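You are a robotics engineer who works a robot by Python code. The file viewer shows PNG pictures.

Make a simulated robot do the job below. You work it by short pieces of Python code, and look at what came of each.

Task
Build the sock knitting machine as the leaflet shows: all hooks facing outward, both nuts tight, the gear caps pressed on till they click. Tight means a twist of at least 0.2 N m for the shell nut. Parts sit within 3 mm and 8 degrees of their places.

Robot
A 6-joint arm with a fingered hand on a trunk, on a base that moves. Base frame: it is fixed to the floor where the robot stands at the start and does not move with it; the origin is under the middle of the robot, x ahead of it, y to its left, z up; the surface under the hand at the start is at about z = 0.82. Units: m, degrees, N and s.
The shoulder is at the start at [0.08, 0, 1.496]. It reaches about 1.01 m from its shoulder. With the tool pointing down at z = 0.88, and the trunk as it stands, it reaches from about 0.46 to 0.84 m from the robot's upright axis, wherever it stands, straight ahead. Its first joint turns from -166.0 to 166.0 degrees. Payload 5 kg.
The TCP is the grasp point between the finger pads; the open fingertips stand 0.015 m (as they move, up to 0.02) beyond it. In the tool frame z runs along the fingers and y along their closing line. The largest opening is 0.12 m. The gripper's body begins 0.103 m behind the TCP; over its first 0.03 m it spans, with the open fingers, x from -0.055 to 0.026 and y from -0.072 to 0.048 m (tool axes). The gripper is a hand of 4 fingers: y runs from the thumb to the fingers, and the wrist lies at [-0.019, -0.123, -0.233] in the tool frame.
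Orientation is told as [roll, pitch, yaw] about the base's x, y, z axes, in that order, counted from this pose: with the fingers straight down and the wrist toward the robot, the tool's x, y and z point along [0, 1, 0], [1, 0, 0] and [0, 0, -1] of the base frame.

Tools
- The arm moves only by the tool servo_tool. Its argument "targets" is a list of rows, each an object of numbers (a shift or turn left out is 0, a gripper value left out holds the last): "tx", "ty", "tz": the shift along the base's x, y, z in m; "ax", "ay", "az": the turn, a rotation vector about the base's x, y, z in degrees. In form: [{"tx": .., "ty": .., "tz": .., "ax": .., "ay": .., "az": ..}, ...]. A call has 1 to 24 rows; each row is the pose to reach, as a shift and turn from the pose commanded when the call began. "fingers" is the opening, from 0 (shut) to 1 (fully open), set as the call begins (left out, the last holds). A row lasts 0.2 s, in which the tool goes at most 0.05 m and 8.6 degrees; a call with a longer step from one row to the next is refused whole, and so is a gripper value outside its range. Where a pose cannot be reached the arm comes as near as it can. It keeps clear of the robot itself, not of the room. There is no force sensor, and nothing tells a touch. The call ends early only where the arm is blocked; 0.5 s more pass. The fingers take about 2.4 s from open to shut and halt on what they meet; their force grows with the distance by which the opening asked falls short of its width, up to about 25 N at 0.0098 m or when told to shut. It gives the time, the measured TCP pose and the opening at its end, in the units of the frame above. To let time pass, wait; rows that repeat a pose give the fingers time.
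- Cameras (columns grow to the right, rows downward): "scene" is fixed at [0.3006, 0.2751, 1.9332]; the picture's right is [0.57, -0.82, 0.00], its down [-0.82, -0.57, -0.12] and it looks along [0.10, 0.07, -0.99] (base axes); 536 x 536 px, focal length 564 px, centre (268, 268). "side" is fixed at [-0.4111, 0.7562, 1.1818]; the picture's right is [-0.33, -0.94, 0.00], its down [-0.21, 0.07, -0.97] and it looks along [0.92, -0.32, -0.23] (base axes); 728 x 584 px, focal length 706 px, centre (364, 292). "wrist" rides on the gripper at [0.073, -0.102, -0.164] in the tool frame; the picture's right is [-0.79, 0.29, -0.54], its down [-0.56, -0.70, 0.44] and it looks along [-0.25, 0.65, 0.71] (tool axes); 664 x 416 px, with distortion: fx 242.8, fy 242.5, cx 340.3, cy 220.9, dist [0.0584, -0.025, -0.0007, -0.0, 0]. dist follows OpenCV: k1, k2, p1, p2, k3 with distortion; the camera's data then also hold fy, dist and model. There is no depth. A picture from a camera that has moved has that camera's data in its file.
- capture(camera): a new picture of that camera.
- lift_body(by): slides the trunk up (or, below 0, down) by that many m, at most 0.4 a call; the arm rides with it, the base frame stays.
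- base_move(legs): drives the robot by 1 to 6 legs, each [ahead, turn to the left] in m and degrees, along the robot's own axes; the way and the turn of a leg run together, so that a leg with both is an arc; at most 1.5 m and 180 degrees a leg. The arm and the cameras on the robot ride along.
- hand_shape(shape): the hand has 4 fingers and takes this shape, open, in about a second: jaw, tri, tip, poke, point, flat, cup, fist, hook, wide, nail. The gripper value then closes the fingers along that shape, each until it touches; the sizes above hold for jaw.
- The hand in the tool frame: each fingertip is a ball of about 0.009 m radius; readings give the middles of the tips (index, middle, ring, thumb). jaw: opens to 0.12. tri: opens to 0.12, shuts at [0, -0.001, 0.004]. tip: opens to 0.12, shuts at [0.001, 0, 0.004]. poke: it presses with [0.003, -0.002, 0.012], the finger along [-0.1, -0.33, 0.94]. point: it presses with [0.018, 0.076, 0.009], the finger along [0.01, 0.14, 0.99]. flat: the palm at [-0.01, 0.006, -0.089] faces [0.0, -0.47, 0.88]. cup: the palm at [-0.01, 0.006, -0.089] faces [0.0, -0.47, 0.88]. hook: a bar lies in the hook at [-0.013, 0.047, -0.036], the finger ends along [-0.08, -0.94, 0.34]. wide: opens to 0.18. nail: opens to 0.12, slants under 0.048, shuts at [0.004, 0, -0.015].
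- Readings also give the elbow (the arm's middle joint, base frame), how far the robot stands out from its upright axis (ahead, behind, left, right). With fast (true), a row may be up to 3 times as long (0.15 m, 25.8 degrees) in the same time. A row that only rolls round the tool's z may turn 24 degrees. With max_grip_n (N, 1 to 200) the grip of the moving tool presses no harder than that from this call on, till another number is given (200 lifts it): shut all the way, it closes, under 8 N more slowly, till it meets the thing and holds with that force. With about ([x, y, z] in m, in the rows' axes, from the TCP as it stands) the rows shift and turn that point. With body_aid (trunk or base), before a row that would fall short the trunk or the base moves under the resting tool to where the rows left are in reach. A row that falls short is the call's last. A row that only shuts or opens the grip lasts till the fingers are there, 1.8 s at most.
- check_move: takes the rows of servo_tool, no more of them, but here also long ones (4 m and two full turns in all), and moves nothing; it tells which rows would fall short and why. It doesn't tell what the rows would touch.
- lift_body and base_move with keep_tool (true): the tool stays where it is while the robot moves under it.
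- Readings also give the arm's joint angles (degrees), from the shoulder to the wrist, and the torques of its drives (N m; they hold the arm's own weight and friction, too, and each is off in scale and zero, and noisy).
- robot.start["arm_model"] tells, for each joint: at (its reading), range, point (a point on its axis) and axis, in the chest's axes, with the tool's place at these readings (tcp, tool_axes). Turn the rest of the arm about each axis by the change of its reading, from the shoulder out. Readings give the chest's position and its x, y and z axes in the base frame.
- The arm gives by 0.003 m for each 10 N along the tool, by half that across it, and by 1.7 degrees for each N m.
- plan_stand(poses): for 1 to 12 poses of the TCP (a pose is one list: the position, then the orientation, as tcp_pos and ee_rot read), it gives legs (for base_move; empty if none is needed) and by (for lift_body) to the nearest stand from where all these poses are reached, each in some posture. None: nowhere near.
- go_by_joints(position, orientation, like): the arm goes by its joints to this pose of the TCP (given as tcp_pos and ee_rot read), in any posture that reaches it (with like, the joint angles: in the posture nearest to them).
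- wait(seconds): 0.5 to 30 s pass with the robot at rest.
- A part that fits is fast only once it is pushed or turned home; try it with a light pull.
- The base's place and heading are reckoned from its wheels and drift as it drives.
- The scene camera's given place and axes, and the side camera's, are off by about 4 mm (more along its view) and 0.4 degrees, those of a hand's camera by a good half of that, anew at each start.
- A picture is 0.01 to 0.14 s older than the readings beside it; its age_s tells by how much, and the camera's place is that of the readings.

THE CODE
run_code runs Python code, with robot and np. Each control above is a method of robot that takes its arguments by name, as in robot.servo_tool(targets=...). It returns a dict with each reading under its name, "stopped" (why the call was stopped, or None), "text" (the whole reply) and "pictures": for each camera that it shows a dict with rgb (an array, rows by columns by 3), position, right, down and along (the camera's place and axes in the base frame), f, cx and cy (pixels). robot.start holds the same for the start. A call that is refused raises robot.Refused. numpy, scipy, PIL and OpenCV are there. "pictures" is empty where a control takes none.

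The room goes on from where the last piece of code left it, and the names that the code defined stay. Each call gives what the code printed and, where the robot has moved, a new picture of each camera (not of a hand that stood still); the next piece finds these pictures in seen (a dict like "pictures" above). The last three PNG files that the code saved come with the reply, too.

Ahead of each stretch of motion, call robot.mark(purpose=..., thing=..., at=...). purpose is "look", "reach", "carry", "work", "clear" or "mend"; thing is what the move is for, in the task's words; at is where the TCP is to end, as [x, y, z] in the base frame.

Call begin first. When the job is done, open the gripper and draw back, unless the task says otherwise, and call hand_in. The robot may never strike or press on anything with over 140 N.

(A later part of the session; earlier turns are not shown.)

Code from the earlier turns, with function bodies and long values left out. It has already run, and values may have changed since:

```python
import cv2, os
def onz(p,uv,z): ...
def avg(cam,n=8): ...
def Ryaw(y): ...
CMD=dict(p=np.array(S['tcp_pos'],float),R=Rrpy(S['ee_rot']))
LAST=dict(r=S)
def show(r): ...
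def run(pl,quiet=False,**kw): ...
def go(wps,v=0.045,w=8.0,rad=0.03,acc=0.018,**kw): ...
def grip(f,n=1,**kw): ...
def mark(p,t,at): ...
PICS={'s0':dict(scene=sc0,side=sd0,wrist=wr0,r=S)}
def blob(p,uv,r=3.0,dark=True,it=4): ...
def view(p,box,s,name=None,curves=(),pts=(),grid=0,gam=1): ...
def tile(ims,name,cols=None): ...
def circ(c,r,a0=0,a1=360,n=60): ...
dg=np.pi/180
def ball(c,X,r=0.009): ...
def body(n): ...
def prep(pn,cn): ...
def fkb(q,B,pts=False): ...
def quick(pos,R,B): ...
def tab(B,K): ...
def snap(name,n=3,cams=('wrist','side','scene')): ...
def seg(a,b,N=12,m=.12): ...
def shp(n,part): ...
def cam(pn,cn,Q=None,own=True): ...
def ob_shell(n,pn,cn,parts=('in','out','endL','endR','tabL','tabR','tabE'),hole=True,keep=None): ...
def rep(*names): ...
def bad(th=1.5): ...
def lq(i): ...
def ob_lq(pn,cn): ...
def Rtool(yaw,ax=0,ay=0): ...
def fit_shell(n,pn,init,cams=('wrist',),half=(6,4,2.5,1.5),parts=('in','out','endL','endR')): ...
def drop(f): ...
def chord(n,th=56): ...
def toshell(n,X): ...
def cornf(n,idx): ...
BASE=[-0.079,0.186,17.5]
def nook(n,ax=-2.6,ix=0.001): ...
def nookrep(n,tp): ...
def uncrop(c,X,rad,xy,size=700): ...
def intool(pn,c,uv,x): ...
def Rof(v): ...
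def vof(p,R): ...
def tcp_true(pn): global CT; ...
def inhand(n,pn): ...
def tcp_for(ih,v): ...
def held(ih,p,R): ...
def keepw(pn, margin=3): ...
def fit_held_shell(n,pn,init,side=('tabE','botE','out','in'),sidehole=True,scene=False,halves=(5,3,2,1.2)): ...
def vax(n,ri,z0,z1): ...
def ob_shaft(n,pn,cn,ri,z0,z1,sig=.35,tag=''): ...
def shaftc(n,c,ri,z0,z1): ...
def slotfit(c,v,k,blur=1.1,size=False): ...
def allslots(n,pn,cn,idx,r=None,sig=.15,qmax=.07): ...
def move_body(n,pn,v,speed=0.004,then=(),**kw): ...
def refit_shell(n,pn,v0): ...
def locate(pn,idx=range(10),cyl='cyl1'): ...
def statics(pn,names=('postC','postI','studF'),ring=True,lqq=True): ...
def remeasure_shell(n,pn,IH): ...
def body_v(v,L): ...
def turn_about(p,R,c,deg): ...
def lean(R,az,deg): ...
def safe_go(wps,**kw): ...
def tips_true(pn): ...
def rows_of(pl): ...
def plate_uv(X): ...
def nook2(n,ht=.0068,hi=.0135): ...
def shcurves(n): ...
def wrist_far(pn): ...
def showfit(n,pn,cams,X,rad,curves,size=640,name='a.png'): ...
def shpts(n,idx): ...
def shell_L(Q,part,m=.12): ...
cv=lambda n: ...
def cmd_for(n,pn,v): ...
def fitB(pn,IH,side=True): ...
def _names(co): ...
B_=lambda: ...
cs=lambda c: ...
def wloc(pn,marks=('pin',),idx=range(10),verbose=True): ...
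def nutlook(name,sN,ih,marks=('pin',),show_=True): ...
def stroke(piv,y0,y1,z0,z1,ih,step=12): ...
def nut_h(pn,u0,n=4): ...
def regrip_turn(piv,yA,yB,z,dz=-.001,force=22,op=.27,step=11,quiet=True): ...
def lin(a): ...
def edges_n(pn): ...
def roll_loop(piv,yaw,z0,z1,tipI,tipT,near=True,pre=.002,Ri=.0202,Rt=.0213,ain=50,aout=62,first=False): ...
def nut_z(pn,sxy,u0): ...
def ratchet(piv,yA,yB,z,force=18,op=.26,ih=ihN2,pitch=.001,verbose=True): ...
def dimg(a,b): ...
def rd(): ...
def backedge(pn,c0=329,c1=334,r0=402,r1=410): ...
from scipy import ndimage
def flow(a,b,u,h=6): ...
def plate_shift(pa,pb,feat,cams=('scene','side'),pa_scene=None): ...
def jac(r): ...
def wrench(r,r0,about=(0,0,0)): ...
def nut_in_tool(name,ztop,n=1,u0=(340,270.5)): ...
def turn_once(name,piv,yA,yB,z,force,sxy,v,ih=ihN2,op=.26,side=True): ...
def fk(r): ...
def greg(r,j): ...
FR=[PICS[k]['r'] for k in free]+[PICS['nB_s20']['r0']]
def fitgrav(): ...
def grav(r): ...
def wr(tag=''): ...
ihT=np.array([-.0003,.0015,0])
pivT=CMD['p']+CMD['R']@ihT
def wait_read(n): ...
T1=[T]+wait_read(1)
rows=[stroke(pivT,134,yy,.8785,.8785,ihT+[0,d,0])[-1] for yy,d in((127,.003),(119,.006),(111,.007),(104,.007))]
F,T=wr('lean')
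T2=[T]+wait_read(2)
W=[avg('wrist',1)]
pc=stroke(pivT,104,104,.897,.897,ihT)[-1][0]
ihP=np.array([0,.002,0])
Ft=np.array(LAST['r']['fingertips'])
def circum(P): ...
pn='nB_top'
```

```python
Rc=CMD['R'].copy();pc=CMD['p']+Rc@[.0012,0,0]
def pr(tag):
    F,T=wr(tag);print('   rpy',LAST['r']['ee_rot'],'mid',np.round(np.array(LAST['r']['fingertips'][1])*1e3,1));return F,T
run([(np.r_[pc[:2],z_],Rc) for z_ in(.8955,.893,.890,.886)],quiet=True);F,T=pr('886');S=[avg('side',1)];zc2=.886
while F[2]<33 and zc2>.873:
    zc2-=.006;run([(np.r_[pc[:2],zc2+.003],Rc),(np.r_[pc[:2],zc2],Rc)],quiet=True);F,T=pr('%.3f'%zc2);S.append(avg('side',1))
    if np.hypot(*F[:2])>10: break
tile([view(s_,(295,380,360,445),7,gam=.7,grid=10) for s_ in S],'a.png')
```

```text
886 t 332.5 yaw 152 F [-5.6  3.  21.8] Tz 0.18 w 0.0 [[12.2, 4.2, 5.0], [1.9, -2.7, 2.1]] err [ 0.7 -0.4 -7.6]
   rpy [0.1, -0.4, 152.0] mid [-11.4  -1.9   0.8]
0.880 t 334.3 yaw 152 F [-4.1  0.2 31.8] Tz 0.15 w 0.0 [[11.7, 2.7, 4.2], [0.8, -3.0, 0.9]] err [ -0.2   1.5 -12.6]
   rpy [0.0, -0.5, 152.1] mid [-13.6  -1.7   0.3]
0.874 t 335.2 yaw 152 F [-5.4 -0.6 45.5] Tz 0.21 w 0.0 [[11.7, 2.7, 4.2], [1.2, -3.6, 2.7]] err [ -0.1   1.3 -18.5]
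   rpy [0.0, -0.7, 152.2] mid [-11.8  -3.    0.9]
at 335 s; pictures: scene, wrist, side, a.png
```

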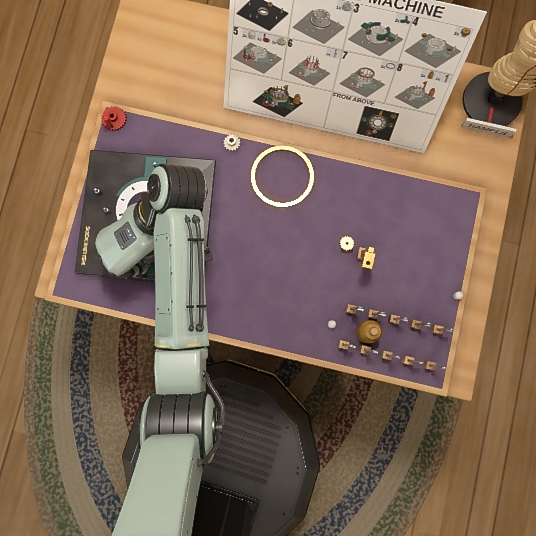

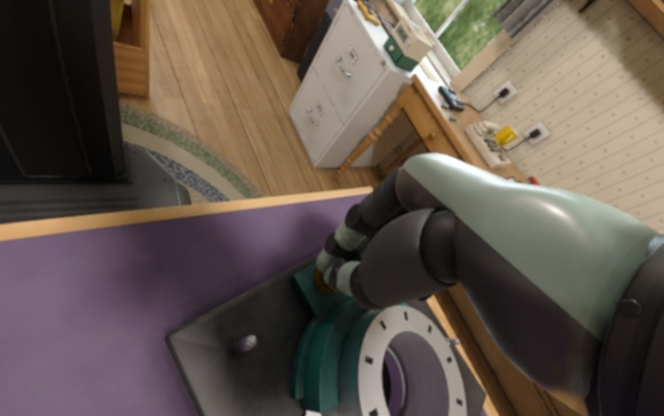

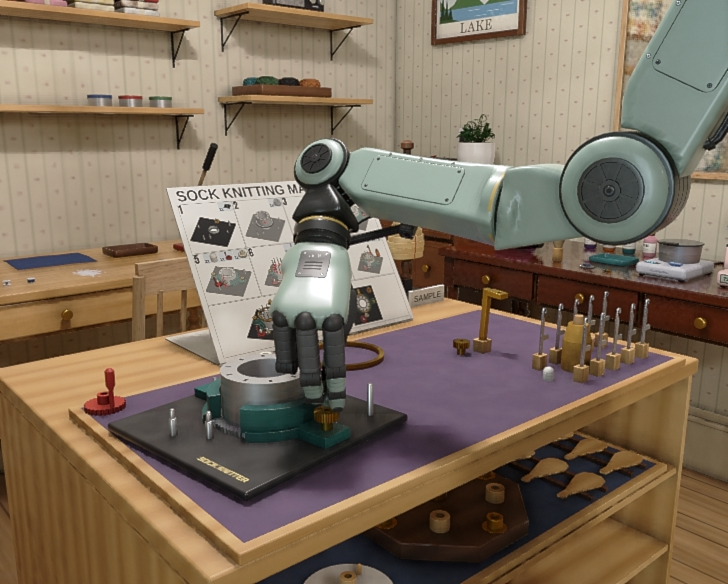

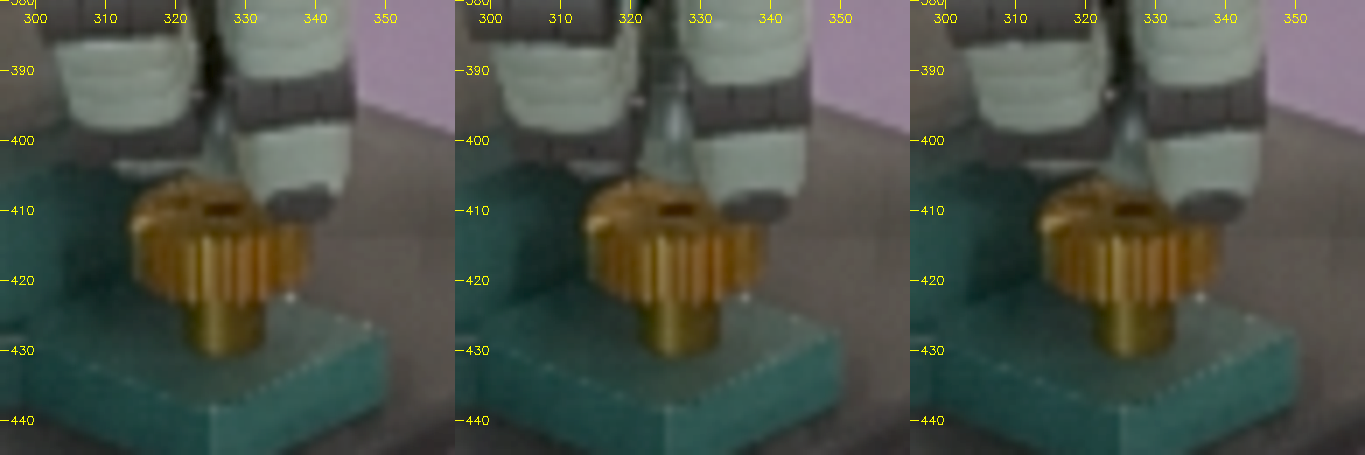

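```python
ihP=np.array([0.0003,.0005,0]);pivP=CMD['p']+CMD['R']@ihP
base=[0.21]+wait_read(1)
run(stroke(pivP,152,132,zc2,zc2,ihP,7),quiet=True);F,T=pr('132');S=[avg('side',1)];Ts=[T]
if np.hypot(*F[:2])<16:
    run(stroke(pivP,132,114,zc2,zc2,ihP,7),quiet=True);F,T=pr('114');Ts+=[T]+wait_read(2);S.append(avg('side',1))
print(np.mean(base),Ts)
pc=CMD['p'].copy()
go([(np.r_[pc[:2],.905],None,.01)],acc=.01);wr('free');FR.append(LAST['r'])
PICS['nB_t5']={'r':LAST['r'],'side':avg('side',3)};S.append(PICS['nB_t5']['side'])
for k in('nB_t3','nB_t5'):
    a=PICS[k]['side']['rgb'].astype(float);v=a[416:421,320:338].mean((0,2));print(k,np.round(v).astype(int))
tile([view(s_,(295,380,360,445),9,gam=.7,grid=10) for s_ in S],'a.png')
```

```text
wait t 335.7 yaw 152 F [-2.8 -2.4 46.3] Tz 0.22 w 0.0 [[11.9, 2.0, 3.5], [1.2, -3.6, 2.7]] err [ -0.2   1.9 -18.9]
132 t 336.8 yaw 132 F [-7.2  3.5 41.5] Tz 0.16 w 0.0 [[10.0, 2.7, 4.3], [1.3, -1.7, 0.5]] err [  1.2  -0.7 -17.7]
   rpy [-0.1, -0.4, 132.1] mid [-11.8  -3.    0.9]
114 t 337.7 yaw 114 F [-7.5  9.4 41.2] Tz 0.06 w 0.0 [[10.7, 2.9, 3.0], [1.3, -1.7, 0.5]] err [  2.7  -2.9 -17.6]
   rpy [0.3, -0.2, 114.4] mid [-11.8  -3.    0.9]
  wait t 338.2 yaw 114 F [-7.2 10.1 40.9] Tz 0.08 w 0.0 [[10.7, 2.9, 3.0], [1.3, -1.7, 0.5]] err [  2.6  -3.1 -17.6]
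  wait t 338.7 yaw 114 F [-7.1 10.6 41.9] Tz 0.05 w 0.0 [[10.7, 2.9, 3.0], [1.3, -1.7, 0.5]] err [  2.6  -3.1 -17.6]
0.21472947468798498 [np.float64(0.15778721631979242), np.float64(0.0623929675277072), np.float64(0.08028945582423903), np.float64(0.04538050898827454)]
t 340.1 tcp [0.279, 0.551, 0.9037] [0.3, -0.3, 113.8] err mm [ 0.1 -0.4 -1.3] deg [ 0.15  0.4  -0.2 ] w 0.0 stop None
   q [-16.6, 6.2, 0.0, 96.4, 36.7, -94.2, -74.2] tq [-0.03, 14.11, 1.21, 10.09, 1.28, 0.07, 0.21] chest [-0.0789, 0.1884, 1.5001]
free t 340.1 yaw 114 F [ 0.4 -1.1 -1.6] Tz -0.04 w 0.0 [[11.4, 4.0, 4.6], [1.1, -1.5, 1.2]] err [ 0.  -0.4  1.3]
nB_t3 [75 32 34 28 50 44 40 54 39 57 50 35 55 37 34 48 50 47]
nB_t5 [32 44 55 35 71 58 38 47 39 48 41 35 48 34 35 44 46 44]
at 340 s; pictures: scene, wrist, side, a.png
```

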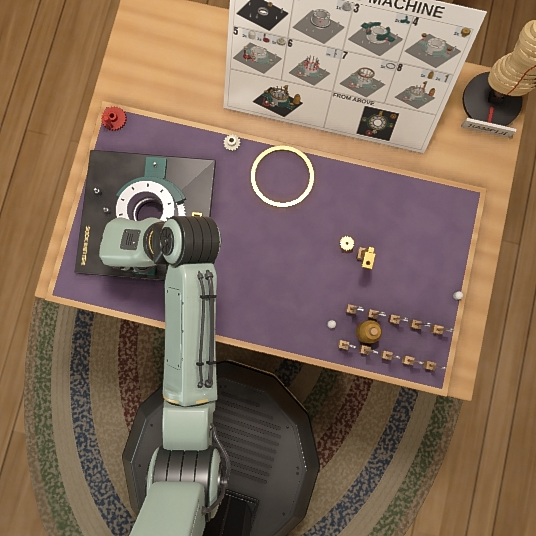

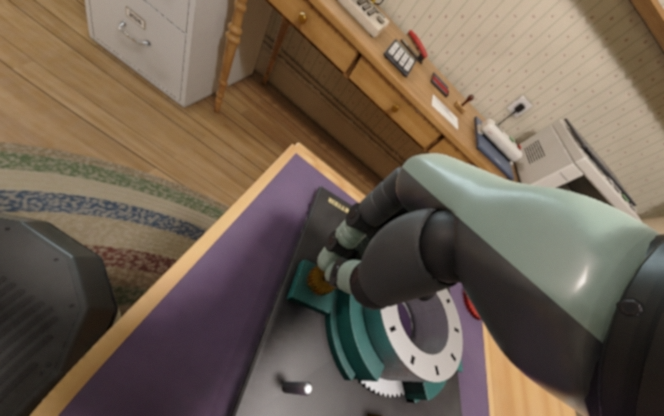

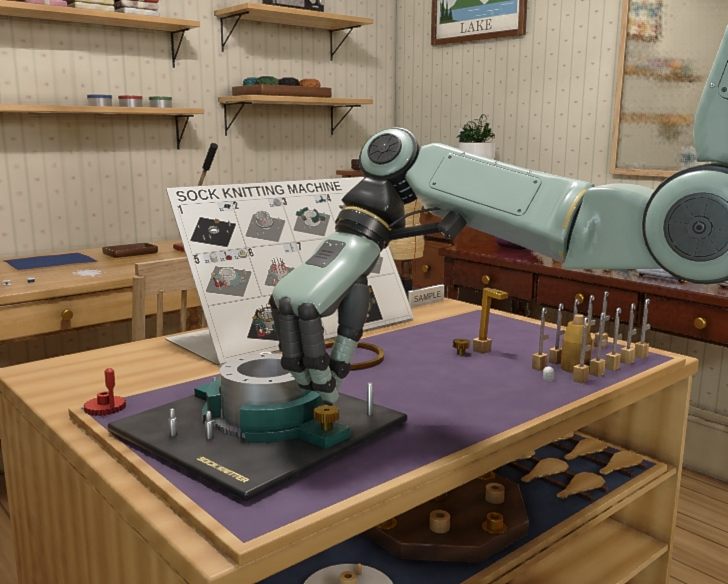

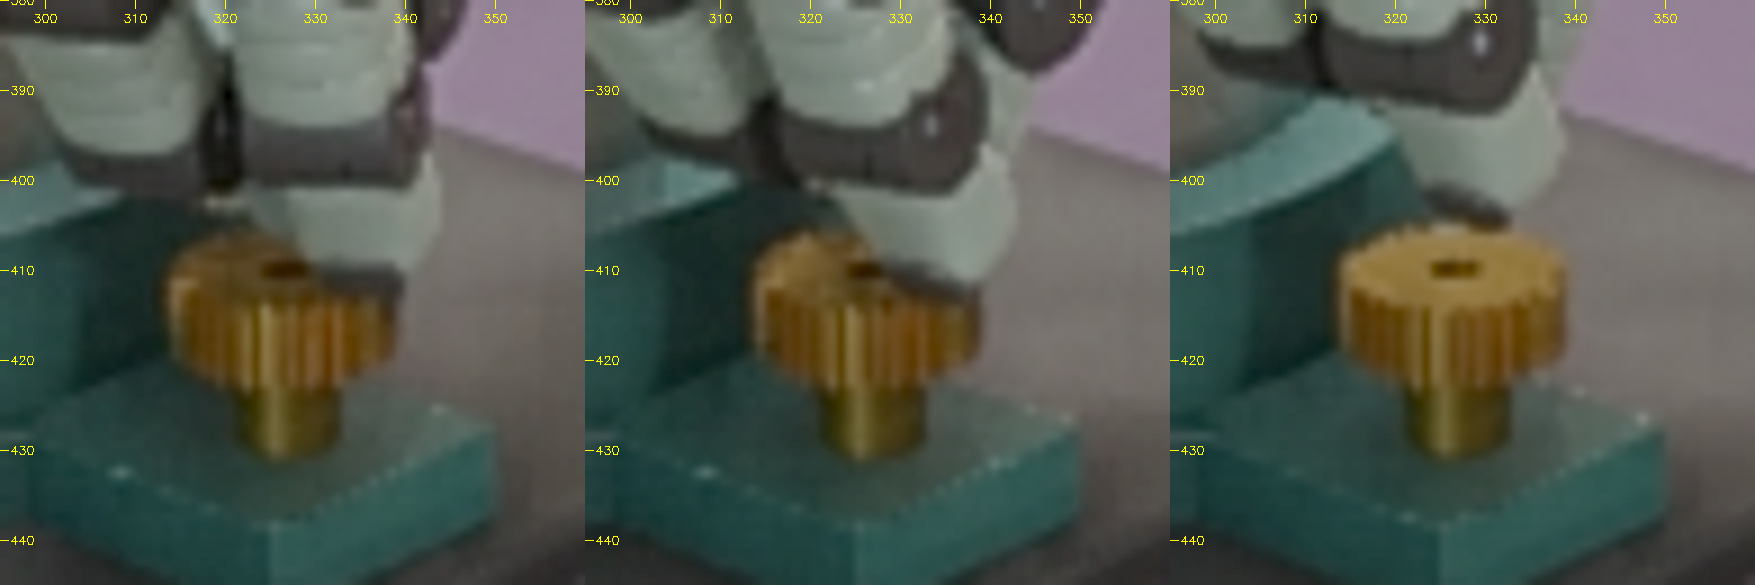

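```python
tipX=np.array([.0114,.003,.0046])
def rim_pose(axis_xy,ztop,yaw,rx=.0108,ry=-.003,tilt=-10):
    R=Rtool(yaw,0,tilt);Rv=Ryaw(yaw);ball_=np.r_[axis_xy[:2],ztop+.0095]+Rv@[rx,ry,0];return ball_-R@tipX,R
axN=(pivT+pivP)/2;print(pivT,pivP)
pR,RR=rim_pose(axN,.8795,114);print(pR,quick(pR,RR,list(BASE)+[1.5]))
mark('work','near nut',pR)
go([(pR+[0,0,.003],RR,.006)],acc=.006,w=5);wr('free');FR.append(LAST['r'])
snap('nB_rim0',2,('wrist','side'));pn='nB_rim0';prep(pn,'wrist');p,R=tcp_true(pn);c=cam(pn,'wrist')
tile([view(c,(300,230,380,310),9,gam=.6,grid=10,curves=[circ(np.r_[axN[:2]+(p-CMD['p'])[:2],.879],.0135)]),view(cam(pn,'side'),(300,380,360,440),12,gam=.7,grid=10,curves=[ball(cam(pn,'side'),p+R@[.0114,.004,.0046])])],'a.png')
```

```text
[0.2778 0.5537 0.879 ] [0.2784 0.5517 0.874 ]
[0.2802 0.5471 0.8955] (np.float64(0.532), 81, np.float64(1.09), -84)
t 341.5 tcp [0.2787, 0.5477, 0.8989] [-9.7, 0.0, 113.8] err mm [-1.5  0.6  0.4] deg [-0.12  0.27 -0.2 ] w 0.0 stop None
   q [-17.2, 0.3, 0.0, 102.5, 34.6, -86.2, -79.7] tq [-0.05, 12.04, 0.65, 10.55, 1.38, 0.52, 0.18] chest [-0.0787, 0.1851, 1.5012]
free t 341.5 yaw 114 F [-0.5 -1.7 -4.7] Tz 0.11 w 0.0 [[11.4, 4.0, 4.6], [1.1, -1.5, 1.2]] err [ 1.   1.2 -0.6]
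at 341 s; pictures: scene, wrist, side, a.png
```

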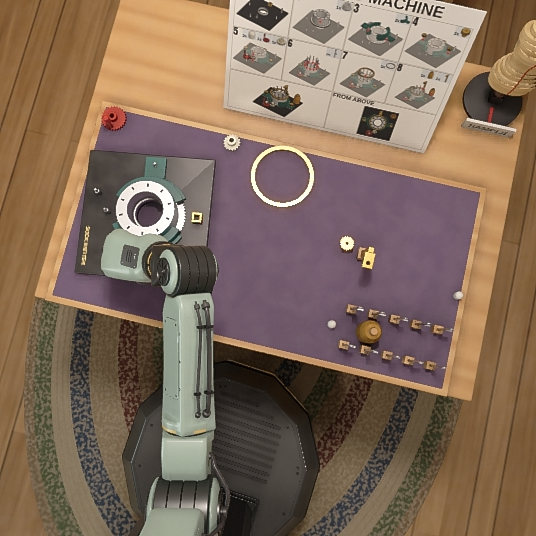

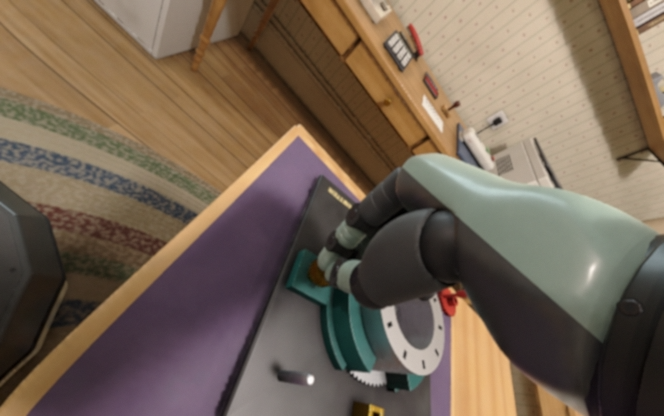

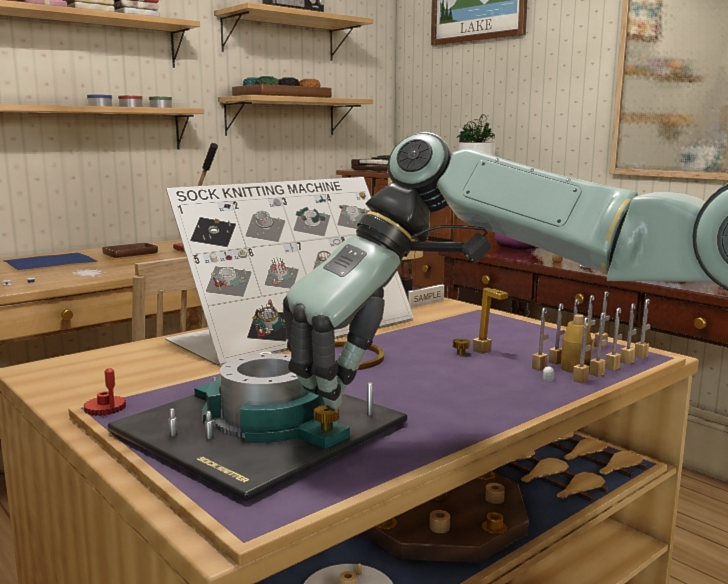

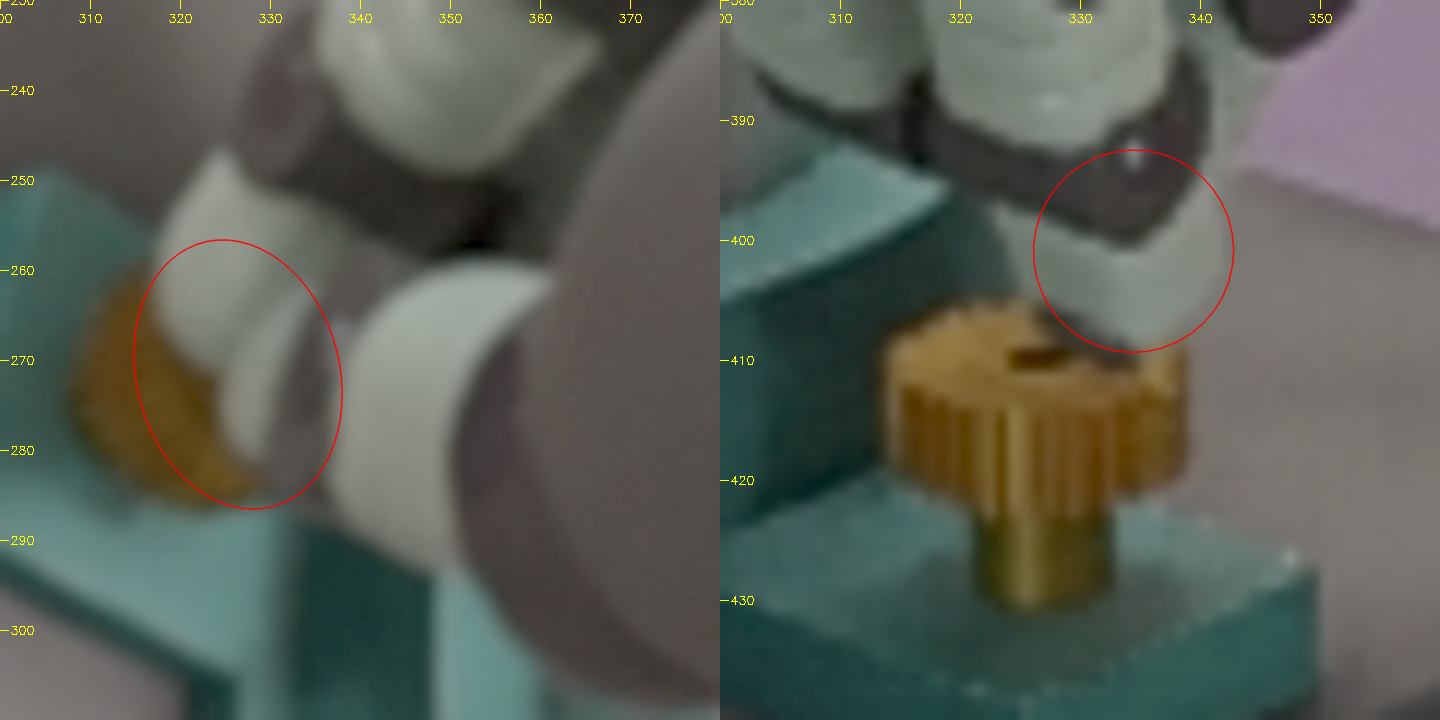

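```python
fitgrav();r_b=LAST['r'];off=np.array(r_b['joint torques'])-grav(r_b)['joint torques']
def fr(tag,yaw):
    rr=LAST['r'];w,sd=wrench(rr,{'joint torques':np.array(grav(rr)['joint torques'])+off*.5});F=w[:3]@Ryaw(yaw)
    print(tag,'t %.1f'%rr['time_s'],'F',np.round(F,1),'tips',np.round(np.array(rr['fingertips'])[[0,3]]*1e3,1).tolist(),'err',np.round((np.array(rr['tcp_pos'])-CMD['p'])@Ryaw(yaw)*1e3,1),'tcp',np.round((np.array(rr['tcp_pos'])-pR)@Ryaw(yaw)*1e3,1));return F
Rv=Ryaw(114);pR=pR+Rv@[.0015,0,0];at=lambda y,d:(pR+Rv@[0,y,d],RR)
run([at(0,-.002),at(0,.002),at(.0005,.007),at(.0015,.012),at(.003,.017),at(.005,.020)],quiet=True);F=fr('5',114);S=[avg('side',1)];yy=.005;d=.020
while F[1]<24.5 and yy<.0165 and abs(F[0])<14 and F[2]>30:
    Fp=F;yy+=.003;d+=.0015 if F[2]<52 else 0
    run([at(yy-.0015,d),at(yy,d)],quiet=True);F=fr('%.0f'%(yy*1e3),114);S.append(avg('side',1))
    if F[1]<Fp[1]+1: break
go([(pR+Rv@[0,.002,-.008],RR,.008)],acc=.008);fr('free',114)
PICS['nB_t6']={'r':LAST['r'],'side':avg('side',3)};S.append(PICS['nB_t6']['side'])
for k in('nB_t5','nB_t6'):
    a=PICS[k]['side']['rgb'].astype(float);v=a[416:421,320:338].mean((0,2));print(k,np.round(v).astype(int))
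tile([view(s_,(305,388,355,438),10,gam=.7,grid=10) for s_ in S],'a.png',3)
```

```text
0 rank 1 rms 0.334 [-0.44 -0.04  0.09 -0.15  0.41  0.07 -0.41 -0.18  0.42  0.4 ]
1 rank 11 rms 0.633 [-0.25  0.27  0.73 -0.23 -0.45  0.09  0.42 -0.02  0.41  0.13]
3 rank 9 rms 0.308 [ 0.16 -0.12  0.09  0.01  0.26  0.16 -0.48 -0.38  0.01  0.11]
4 rank 7 rms 0.084 [ 0.    0.05  0.03 -0.08  0.03  0.08 -0.08 -0.05 -0.02  0.12]
5 rank 5 rms 0.079 [ 0.   -0.07 -0.03  0.06  0.01  0.02 -0.04 -0.09 -0.12 -0.01]
6 rank 3 rms 0.045 [ 0.02 -0.03  0.07 -0.01  0.03 -0.    0.05  0.07  0.04 -0.01]
5 t 343.1 F [-6.8  2.8 43.5] tips [[12.1, -0.3, 2.9], [-0.9, -2.5, 1.1]] err [  0.    1.6 -18.9] tcp [0.  6.6 1.1]
8 t 343.8 F [-6.9  6.8 46.7] tips [[11.3, -0.8, 3.1], [-0.9, -2.5, 1.1]] err [  0.9   0.5 -19.1] tcp [0.9 8.5 2.4]
11 t 344.3 F [-7.  10.6 49.3] tips [[9.2, -1.6, 1.6], [-1.8, -2.0, 0.0]] err [ -0.2  -1.3 -19.9] tcp [-0.2  9.7  3.1]
14 t 344.8 F [-8.4 15.4 50.2] tips [[10.7, -3.7, 2.0], [-1.8, -2.0, 0.0]] err [  0.5  -4.2 -20.5] tcp [0.5 9.8 4. ]
17 t 345.6 F [-8.3 16.6 51.2] tips [[10.6, -3.7, 1.5], [-1.8, -2.0, 0.0]] err [  2.   -4.4 -22.8] tcp [ 2.  12.6  3.2]
t 347.1 tcp [0.2756, 0.5491, 0.9035] [-9.8, 0.0, 113.8] err mm [-2.4  0.8 -0. ] deg [-0.08  0.18 -0.2 ] w 0.0 stop None
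   q [-17.6, 0.1, 0.0, 103.4, 34.5, -86.6, -79.0] tq [-0.74, 11.98, 0.95, 10.42, 1.21, 0.53, 0.13] chest [-0.08, 0.1872, 1.5006]
free t 347.1 F [-0.2  0.4  0.7] tips [[11.2, 4.8, 3.7], [1.4, 1.6, 0.5]] err [1.9 1.7 0. ] tcp [ 1.9  3.7 -8. ]
nB_t5 [32 44 55 35 71 58 38 47 39 48 41 35 48 34 35 44 46 44]
nB_t6 [30 43 55 39 66 59 35 48 49 48 34 32 47 33 34 43 49 42]
at 347 s; pictures: scene, wrist, side, a.png
```

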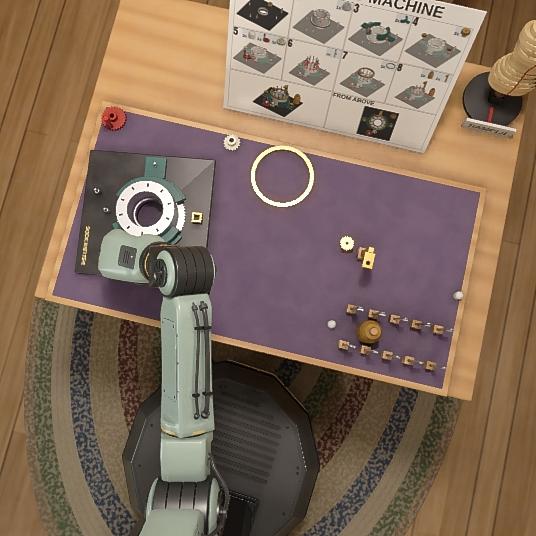

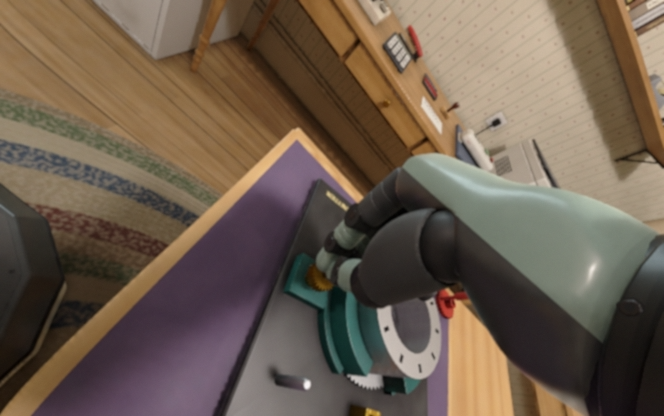

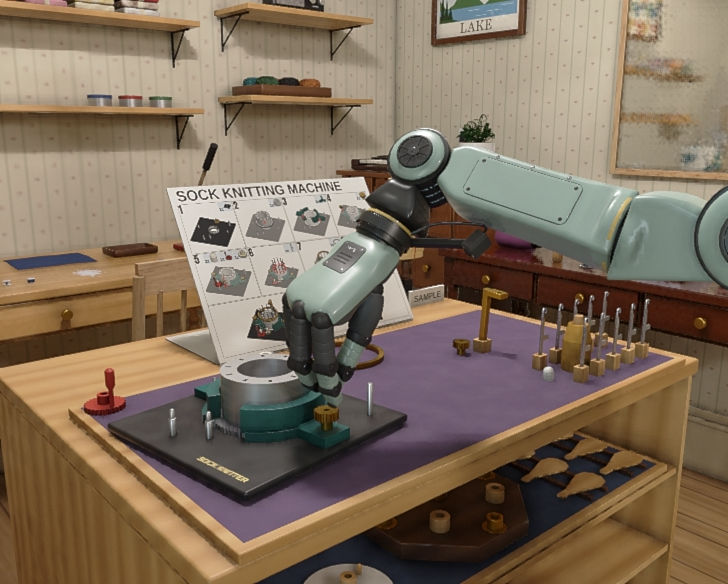

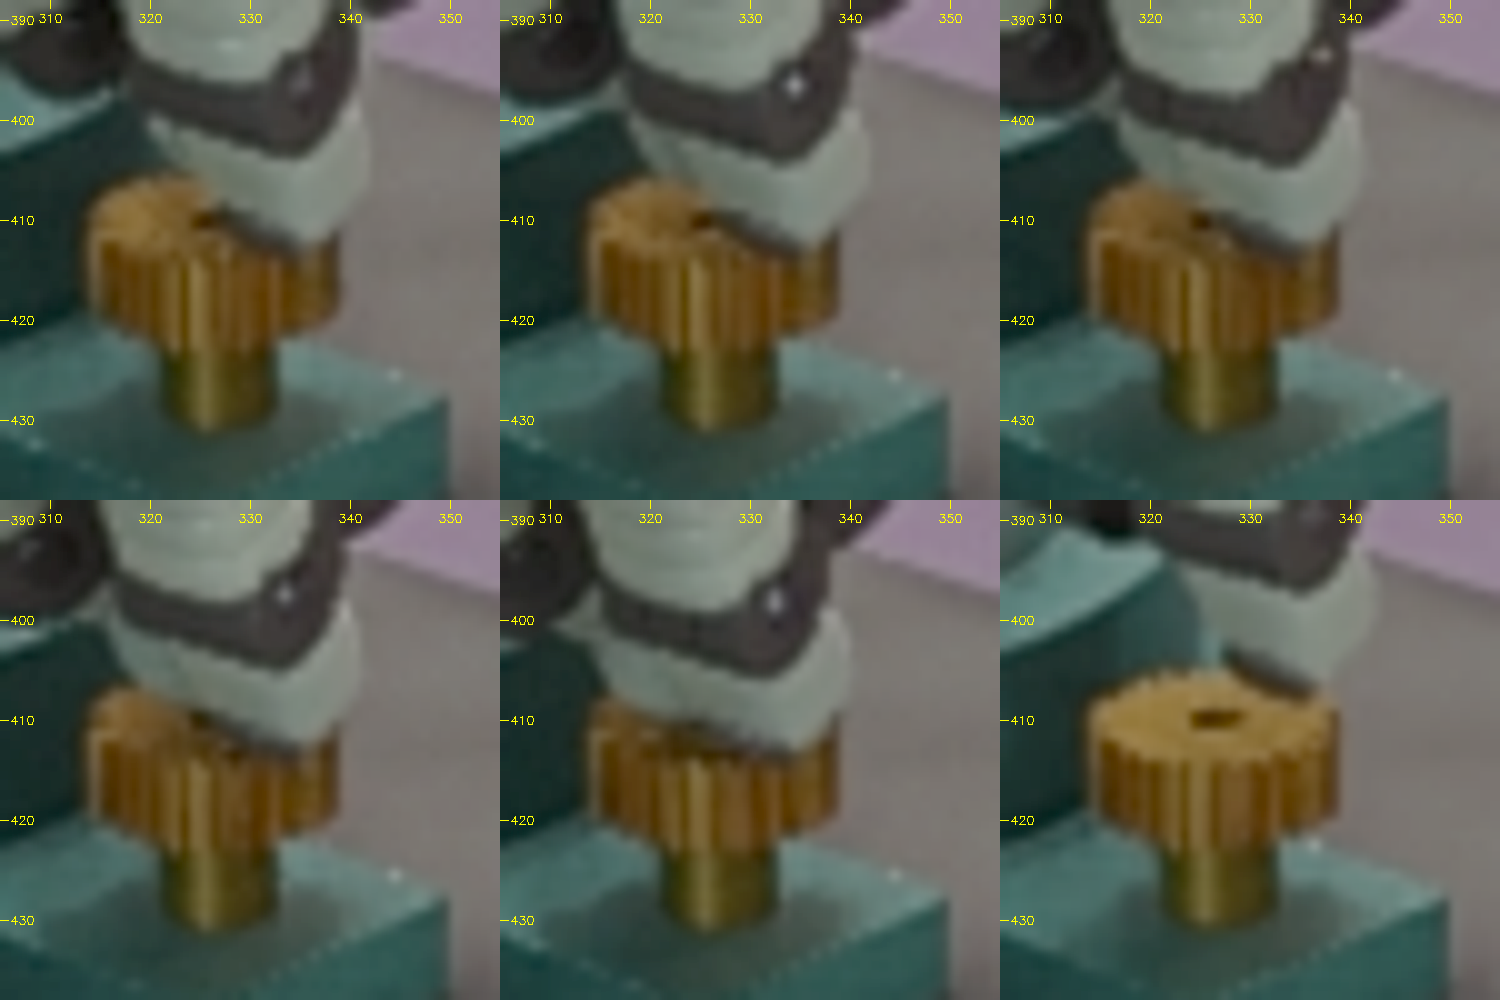

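```python
def flow(a,b,u,h=6,hy=None):
    from scipy.optimize import minimize
    hy=hy or h;x,y=int(round(u[0])),int(round(u[1]));A=cv2.GaussianBlur(a['rgb'].astype(np.float32).mean(2),(0,0),.7);Bq=cv2.GaussianBlur(b['rgb'].astype(np.float32).mean(2),(0,0),.7)
    Bs=ndimage.spline_filter(Bq[y-hy-6:y+hy+7,x-h-6:x+h+7].astype(float));yy,xx=np.mgrid[6:7+2*hy,6:7+2*h].astype(float);t=A[y-hy:y+hy+1,x-h:x+h+1].ravel()
    def f(q):
        v=ndimage.map_coordinates(Bs,[yy+q[1],xx+q[0]],order=3,prefilter=False).ravel();return 1-np.corrcoef(v,t)[0,1]
    s=minimize(f,[0,0],method='Nelder-Mead',options=dict(initial_simplex=[[0,0],[.6,0],[0,.6]],xatol=.005));return s.x,np.sqrt(2*s.fun)
for a_,b_ in(('nB_t3','nB_t5'),('nB_t5','nB_t6')):
    print(a_,b_,[(nm,np.round(flow(PICS[a_]['side'],PICS[b_]['side'],u,h)[0],2).tolist()) for nm,u,h in(('postC',(172,412),6),('postI',(209,415),6),('text',(220,470),10),('pin',(370,386),5),('hole',(326.7,410),3),('boss',(327,428),5),('tab',(348,432),5),('cylL',(222,372),6),('corner',(405,418),6))])
tile([view(PICS[k]['side'],(310,402,344,434),18,gam=.7,grid=2) for k in('nB_s20','nB_t5','nB_t6')],'a.png')
```

```text
nB_t3 nB_t5 [('postC', [0.08, -0.09]), ('postI', [-0.05, 0.04]), ('text', [-0.11, -0.0]), ('pin', [-0.15, 0.92]), ('hole', [-0.13, -0.02]), ('boss', [-0.19, -0.17]), ('tab', [-0.47, 0.13]), ('cylL', [-0.06, 0.02]), ('corner', [-0.08, 0.03])]
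nB_t5 nB_t6 [('postC', [-0.09, 0.1]), ('postI', [-0.16, 0.08]), ('text', [-0.1, 0.0]), ('pin', [-0.03, -0.2]), ('hole', [-0.05, 0.11]), ('boss', [-0.19, -0.0]), ('tab', [-3.79, 1.87]), ('cylL', [-0.16, -0.06]), ('corner', [-0.06, -0.03])]
at 347 s; pictures: a.png
```

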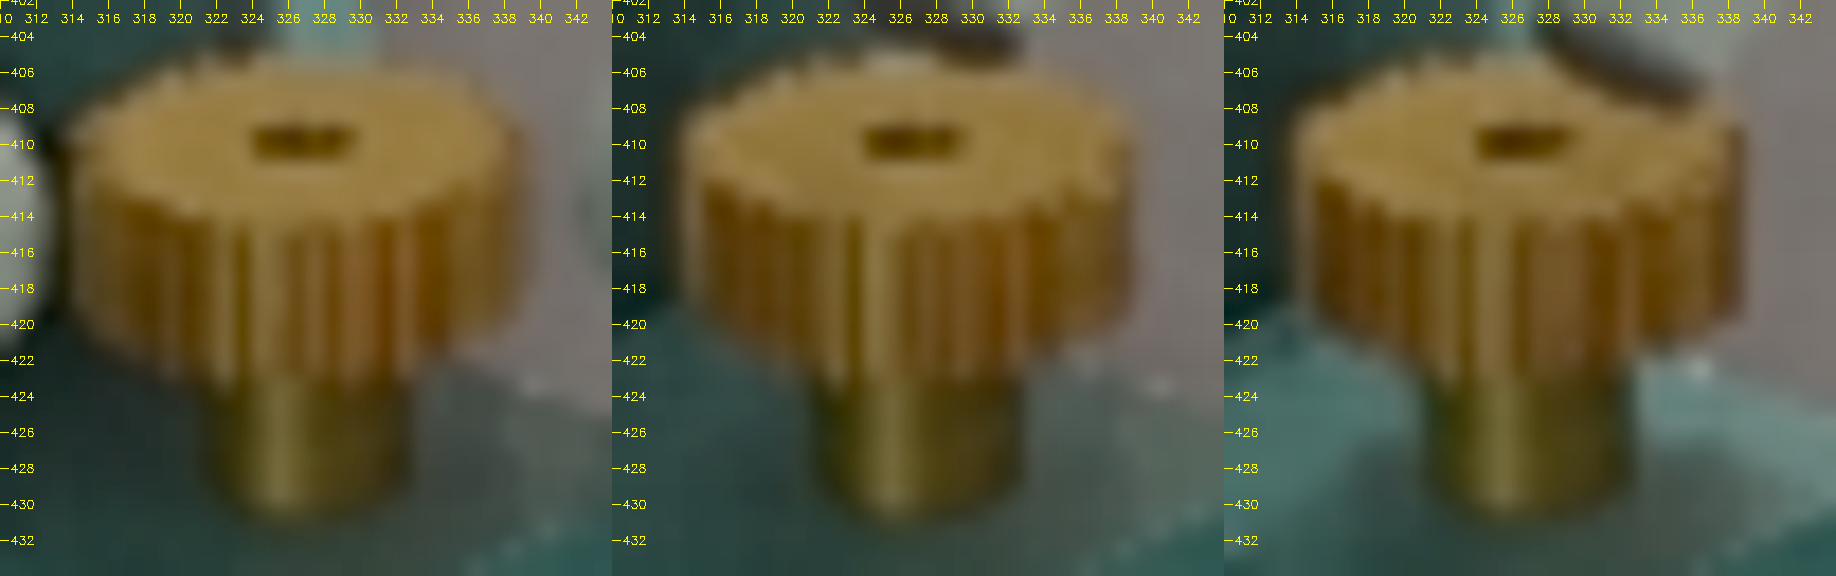

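```python
mark('reach','near nut',[*axN[:2],.893])
go([(np.r_[axN[:2]+[-.006,-.004],.935],Rtool(114,0,-7),.02)],acc=.012)
r=robot.hand_shape(shape='poke');LAST['r']=r;show(r);print(np.round(r['fingertips'],4))
snap('poke0',2,('wrist','side'));pn='poke0';prep(pn,'wrist');p,R=tcp_true(pn);T=tips_true(pn)
cS=cam(pn,'side');c=cam(pn,'wrist');tp=p+R@[.003,-.002,.012];ax=[np.array([tp,tp-R@np.array([-.1,-.33,.94])*.08])]
tile([view(c,(270,190,430,350),5.5,gam=.6,grid=10,curves=[ball(c,T[0])]+ax),view(cS,(260,260,400,440),5,gam=.7,grid=10,curves=[ball(cS,t_) for t_ in T]+ax)],'a.png')
```

```text
t 348.1 tcp [0.2726, 0.5487, 0.9343] [-6.9, 0.2, 113.8] err mm [ 0.5 -0.  -0.7] deg [-0.22  0.01 -0.2 ] w 0.0 stop None
   q [-17.8, 2.0, 0.0, 106.9, 34.7, -93.3, -74.1] tq [-0.5, 12.65, 0.81, 9.63, 1.3, 0.41, 0.23] chest [-0.0799, 0.1871, 1.5006]
t 349.7 tcp [0.2726, 0.5484, 0.9339] [-7.0, 0.2, 113.9] err mm [ 0.5 -0.3 -1.1] deg [-0.18 -0.08 -0.1 ] w 0.0 stop None
   q [-17.8, 2.0, 0.0, 106.8, 34.7, -93.2, -74.1] tq [-0.28, 12.35, 0.55, 9.34, 1.26, 0.37, 0.18] chest [-0.0799, 0.1868, 1.5006]
[[ 0.0039  0.0019  0.0039]
 [-0.0127 -0.0034 -0.0502]
 [-0.0324 -0.0089 -0.0583]
 [ 0.0185  0.0013 -0.0417]]
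at 350 s; pictures: scene, wrist, side, a.png
```

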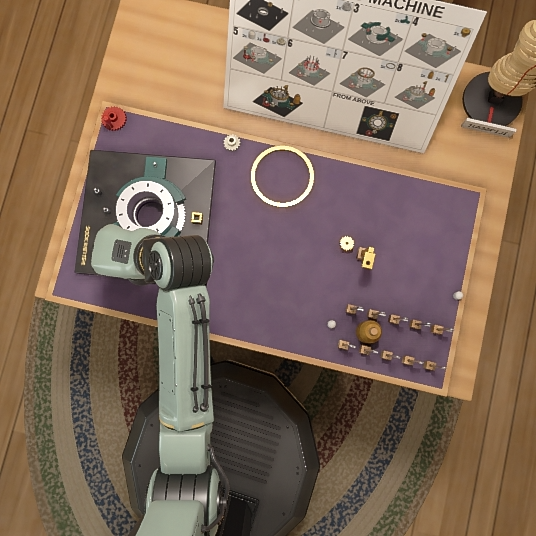

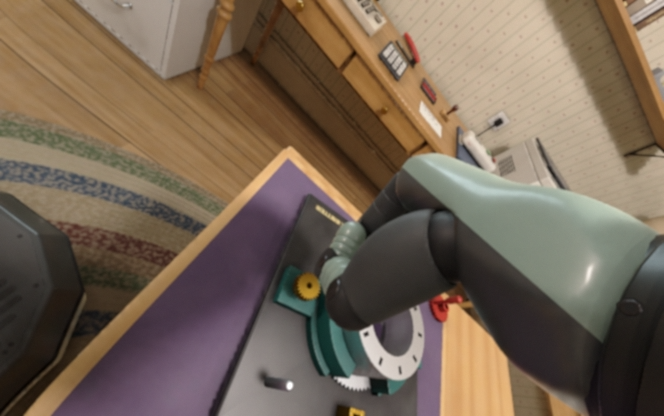

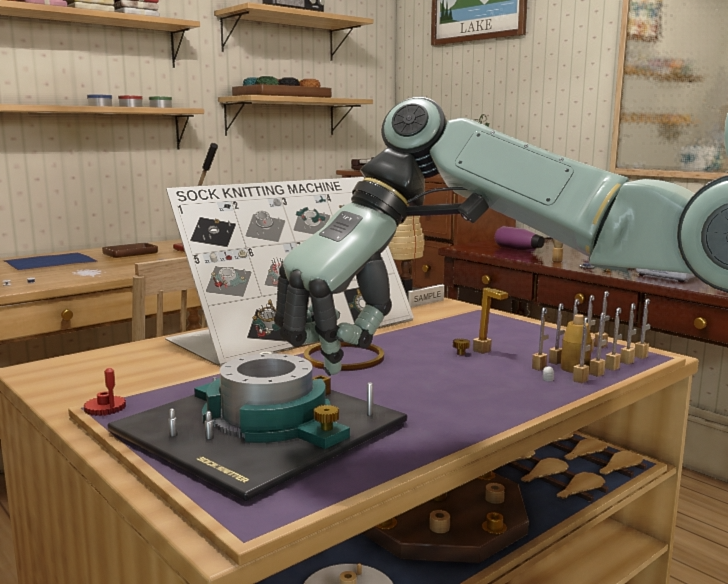

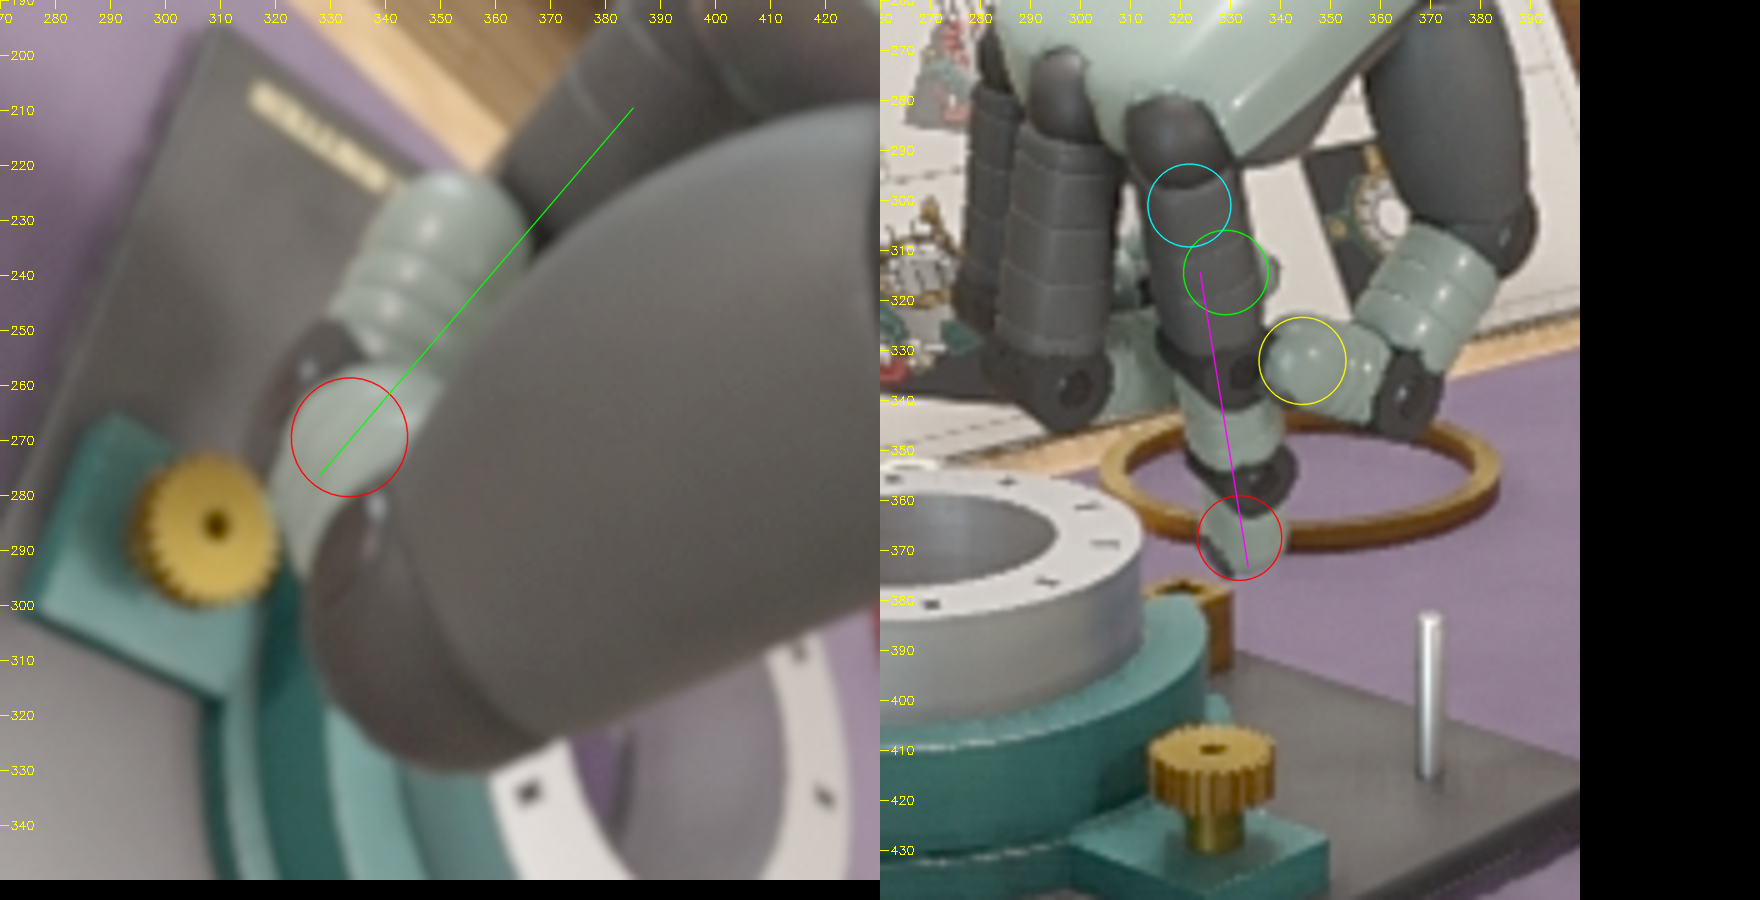

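```python
u=blob(c,np.array([309.3,285.7]),4);Xn=onz(c,u,p[2]+(.879-CMD['p'][2]));axC=CMD['p']+(Xn-p);print(u,axC,axN)
RP=CMD['R'].copy();dP=RP@[-.1,-.33,.94];az=np.arctan2(dP[1],dP[0]);print('incl',np.degrees(np.arccos(-dP[2]/np.linalg.norm(dP))),'az',az/dg)
tP=np.array([np.cos(az),np.sin(az),0]);rP=np.array([-tP[1],tP[0],0]);ballP=np.array([.0039,.0019,.0039])
pP=np.r_[axC[:2],.879+.009]+.0106*rP-.001*tP-RP@ballP;print(pP)
mark('work','near nut',pP)
go([(pP+[0,0,.003],RP,.012)],acc=.008);r_b=LAST['r'];FR.append(r_b);off=np.array(r_b['joint torques'])-grav(r_b)['joint torques'];show(r_b)
snap('poke1',2,('wrist','side'));pn='poke1';prep(pn,'wrist');p,R=tcp_true(pn);T=tips_true(pn);cS=cam(pn,'side');c=cam(pn,'wrist')
ctr=np.r_[axC[:2]+(p-CMD['p'])[:2],.879+(p-CMD['p'])[2]]
tile([view(c,(290,230,370,310),9,gam=.6,grid=10,curves=[circ(ctr,.0135),circ(ctr,.003)]),view(cS,(295,380,355,440),12,gam=.7,grid=10,curves=[ball(cS,T[0]),circ(ctr,.0135),circ(ctr,.003)])],'a.png')
```

```text
[309.3671 285.4567] [0.2765 0.5542 0.879 ] [0.2781 0.5527 0.8765]
incl 23.123924287947887 az -33.0602111677531
[0.2853 0.5633 0.8923]
t 351.2 tcp [0.285, 0.5626, 0.8946] [-7.0, 0.2, 113.9] err mm [-0.3 -0.7 -0.7] deg [-0.18 -0.08 -0.1 ] w 0.0 stop None
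   q [-18.3, 3.9, 0.0, 97.8, 34.6, -87.1, -77.7] tq [-0.03, 12.71, 1.15, 10.55, 1.2, 0.41, 0.15] chest [-0.08, 0.1869, 1.5006]
t 351.2 tcp [0.285, 0.5626, 0.8946] [-7.0, 0.2, 113.9] err mm [-0.3 -0.7 -0.7] deg [-0.18 -0.08 -0.1 ] w 0.0 stop None
   q [-18.3, 3.9, 0.0, 97.8, 34.6, -87.1, -77.7] tq [-0.03, 12.71, 1.15, 10.55, 1.2, 0.41, 0.15] chest [-0.08, 0.1869, 1.5006]
at 351 s; pictures: scene, wrist, side, a.png
```

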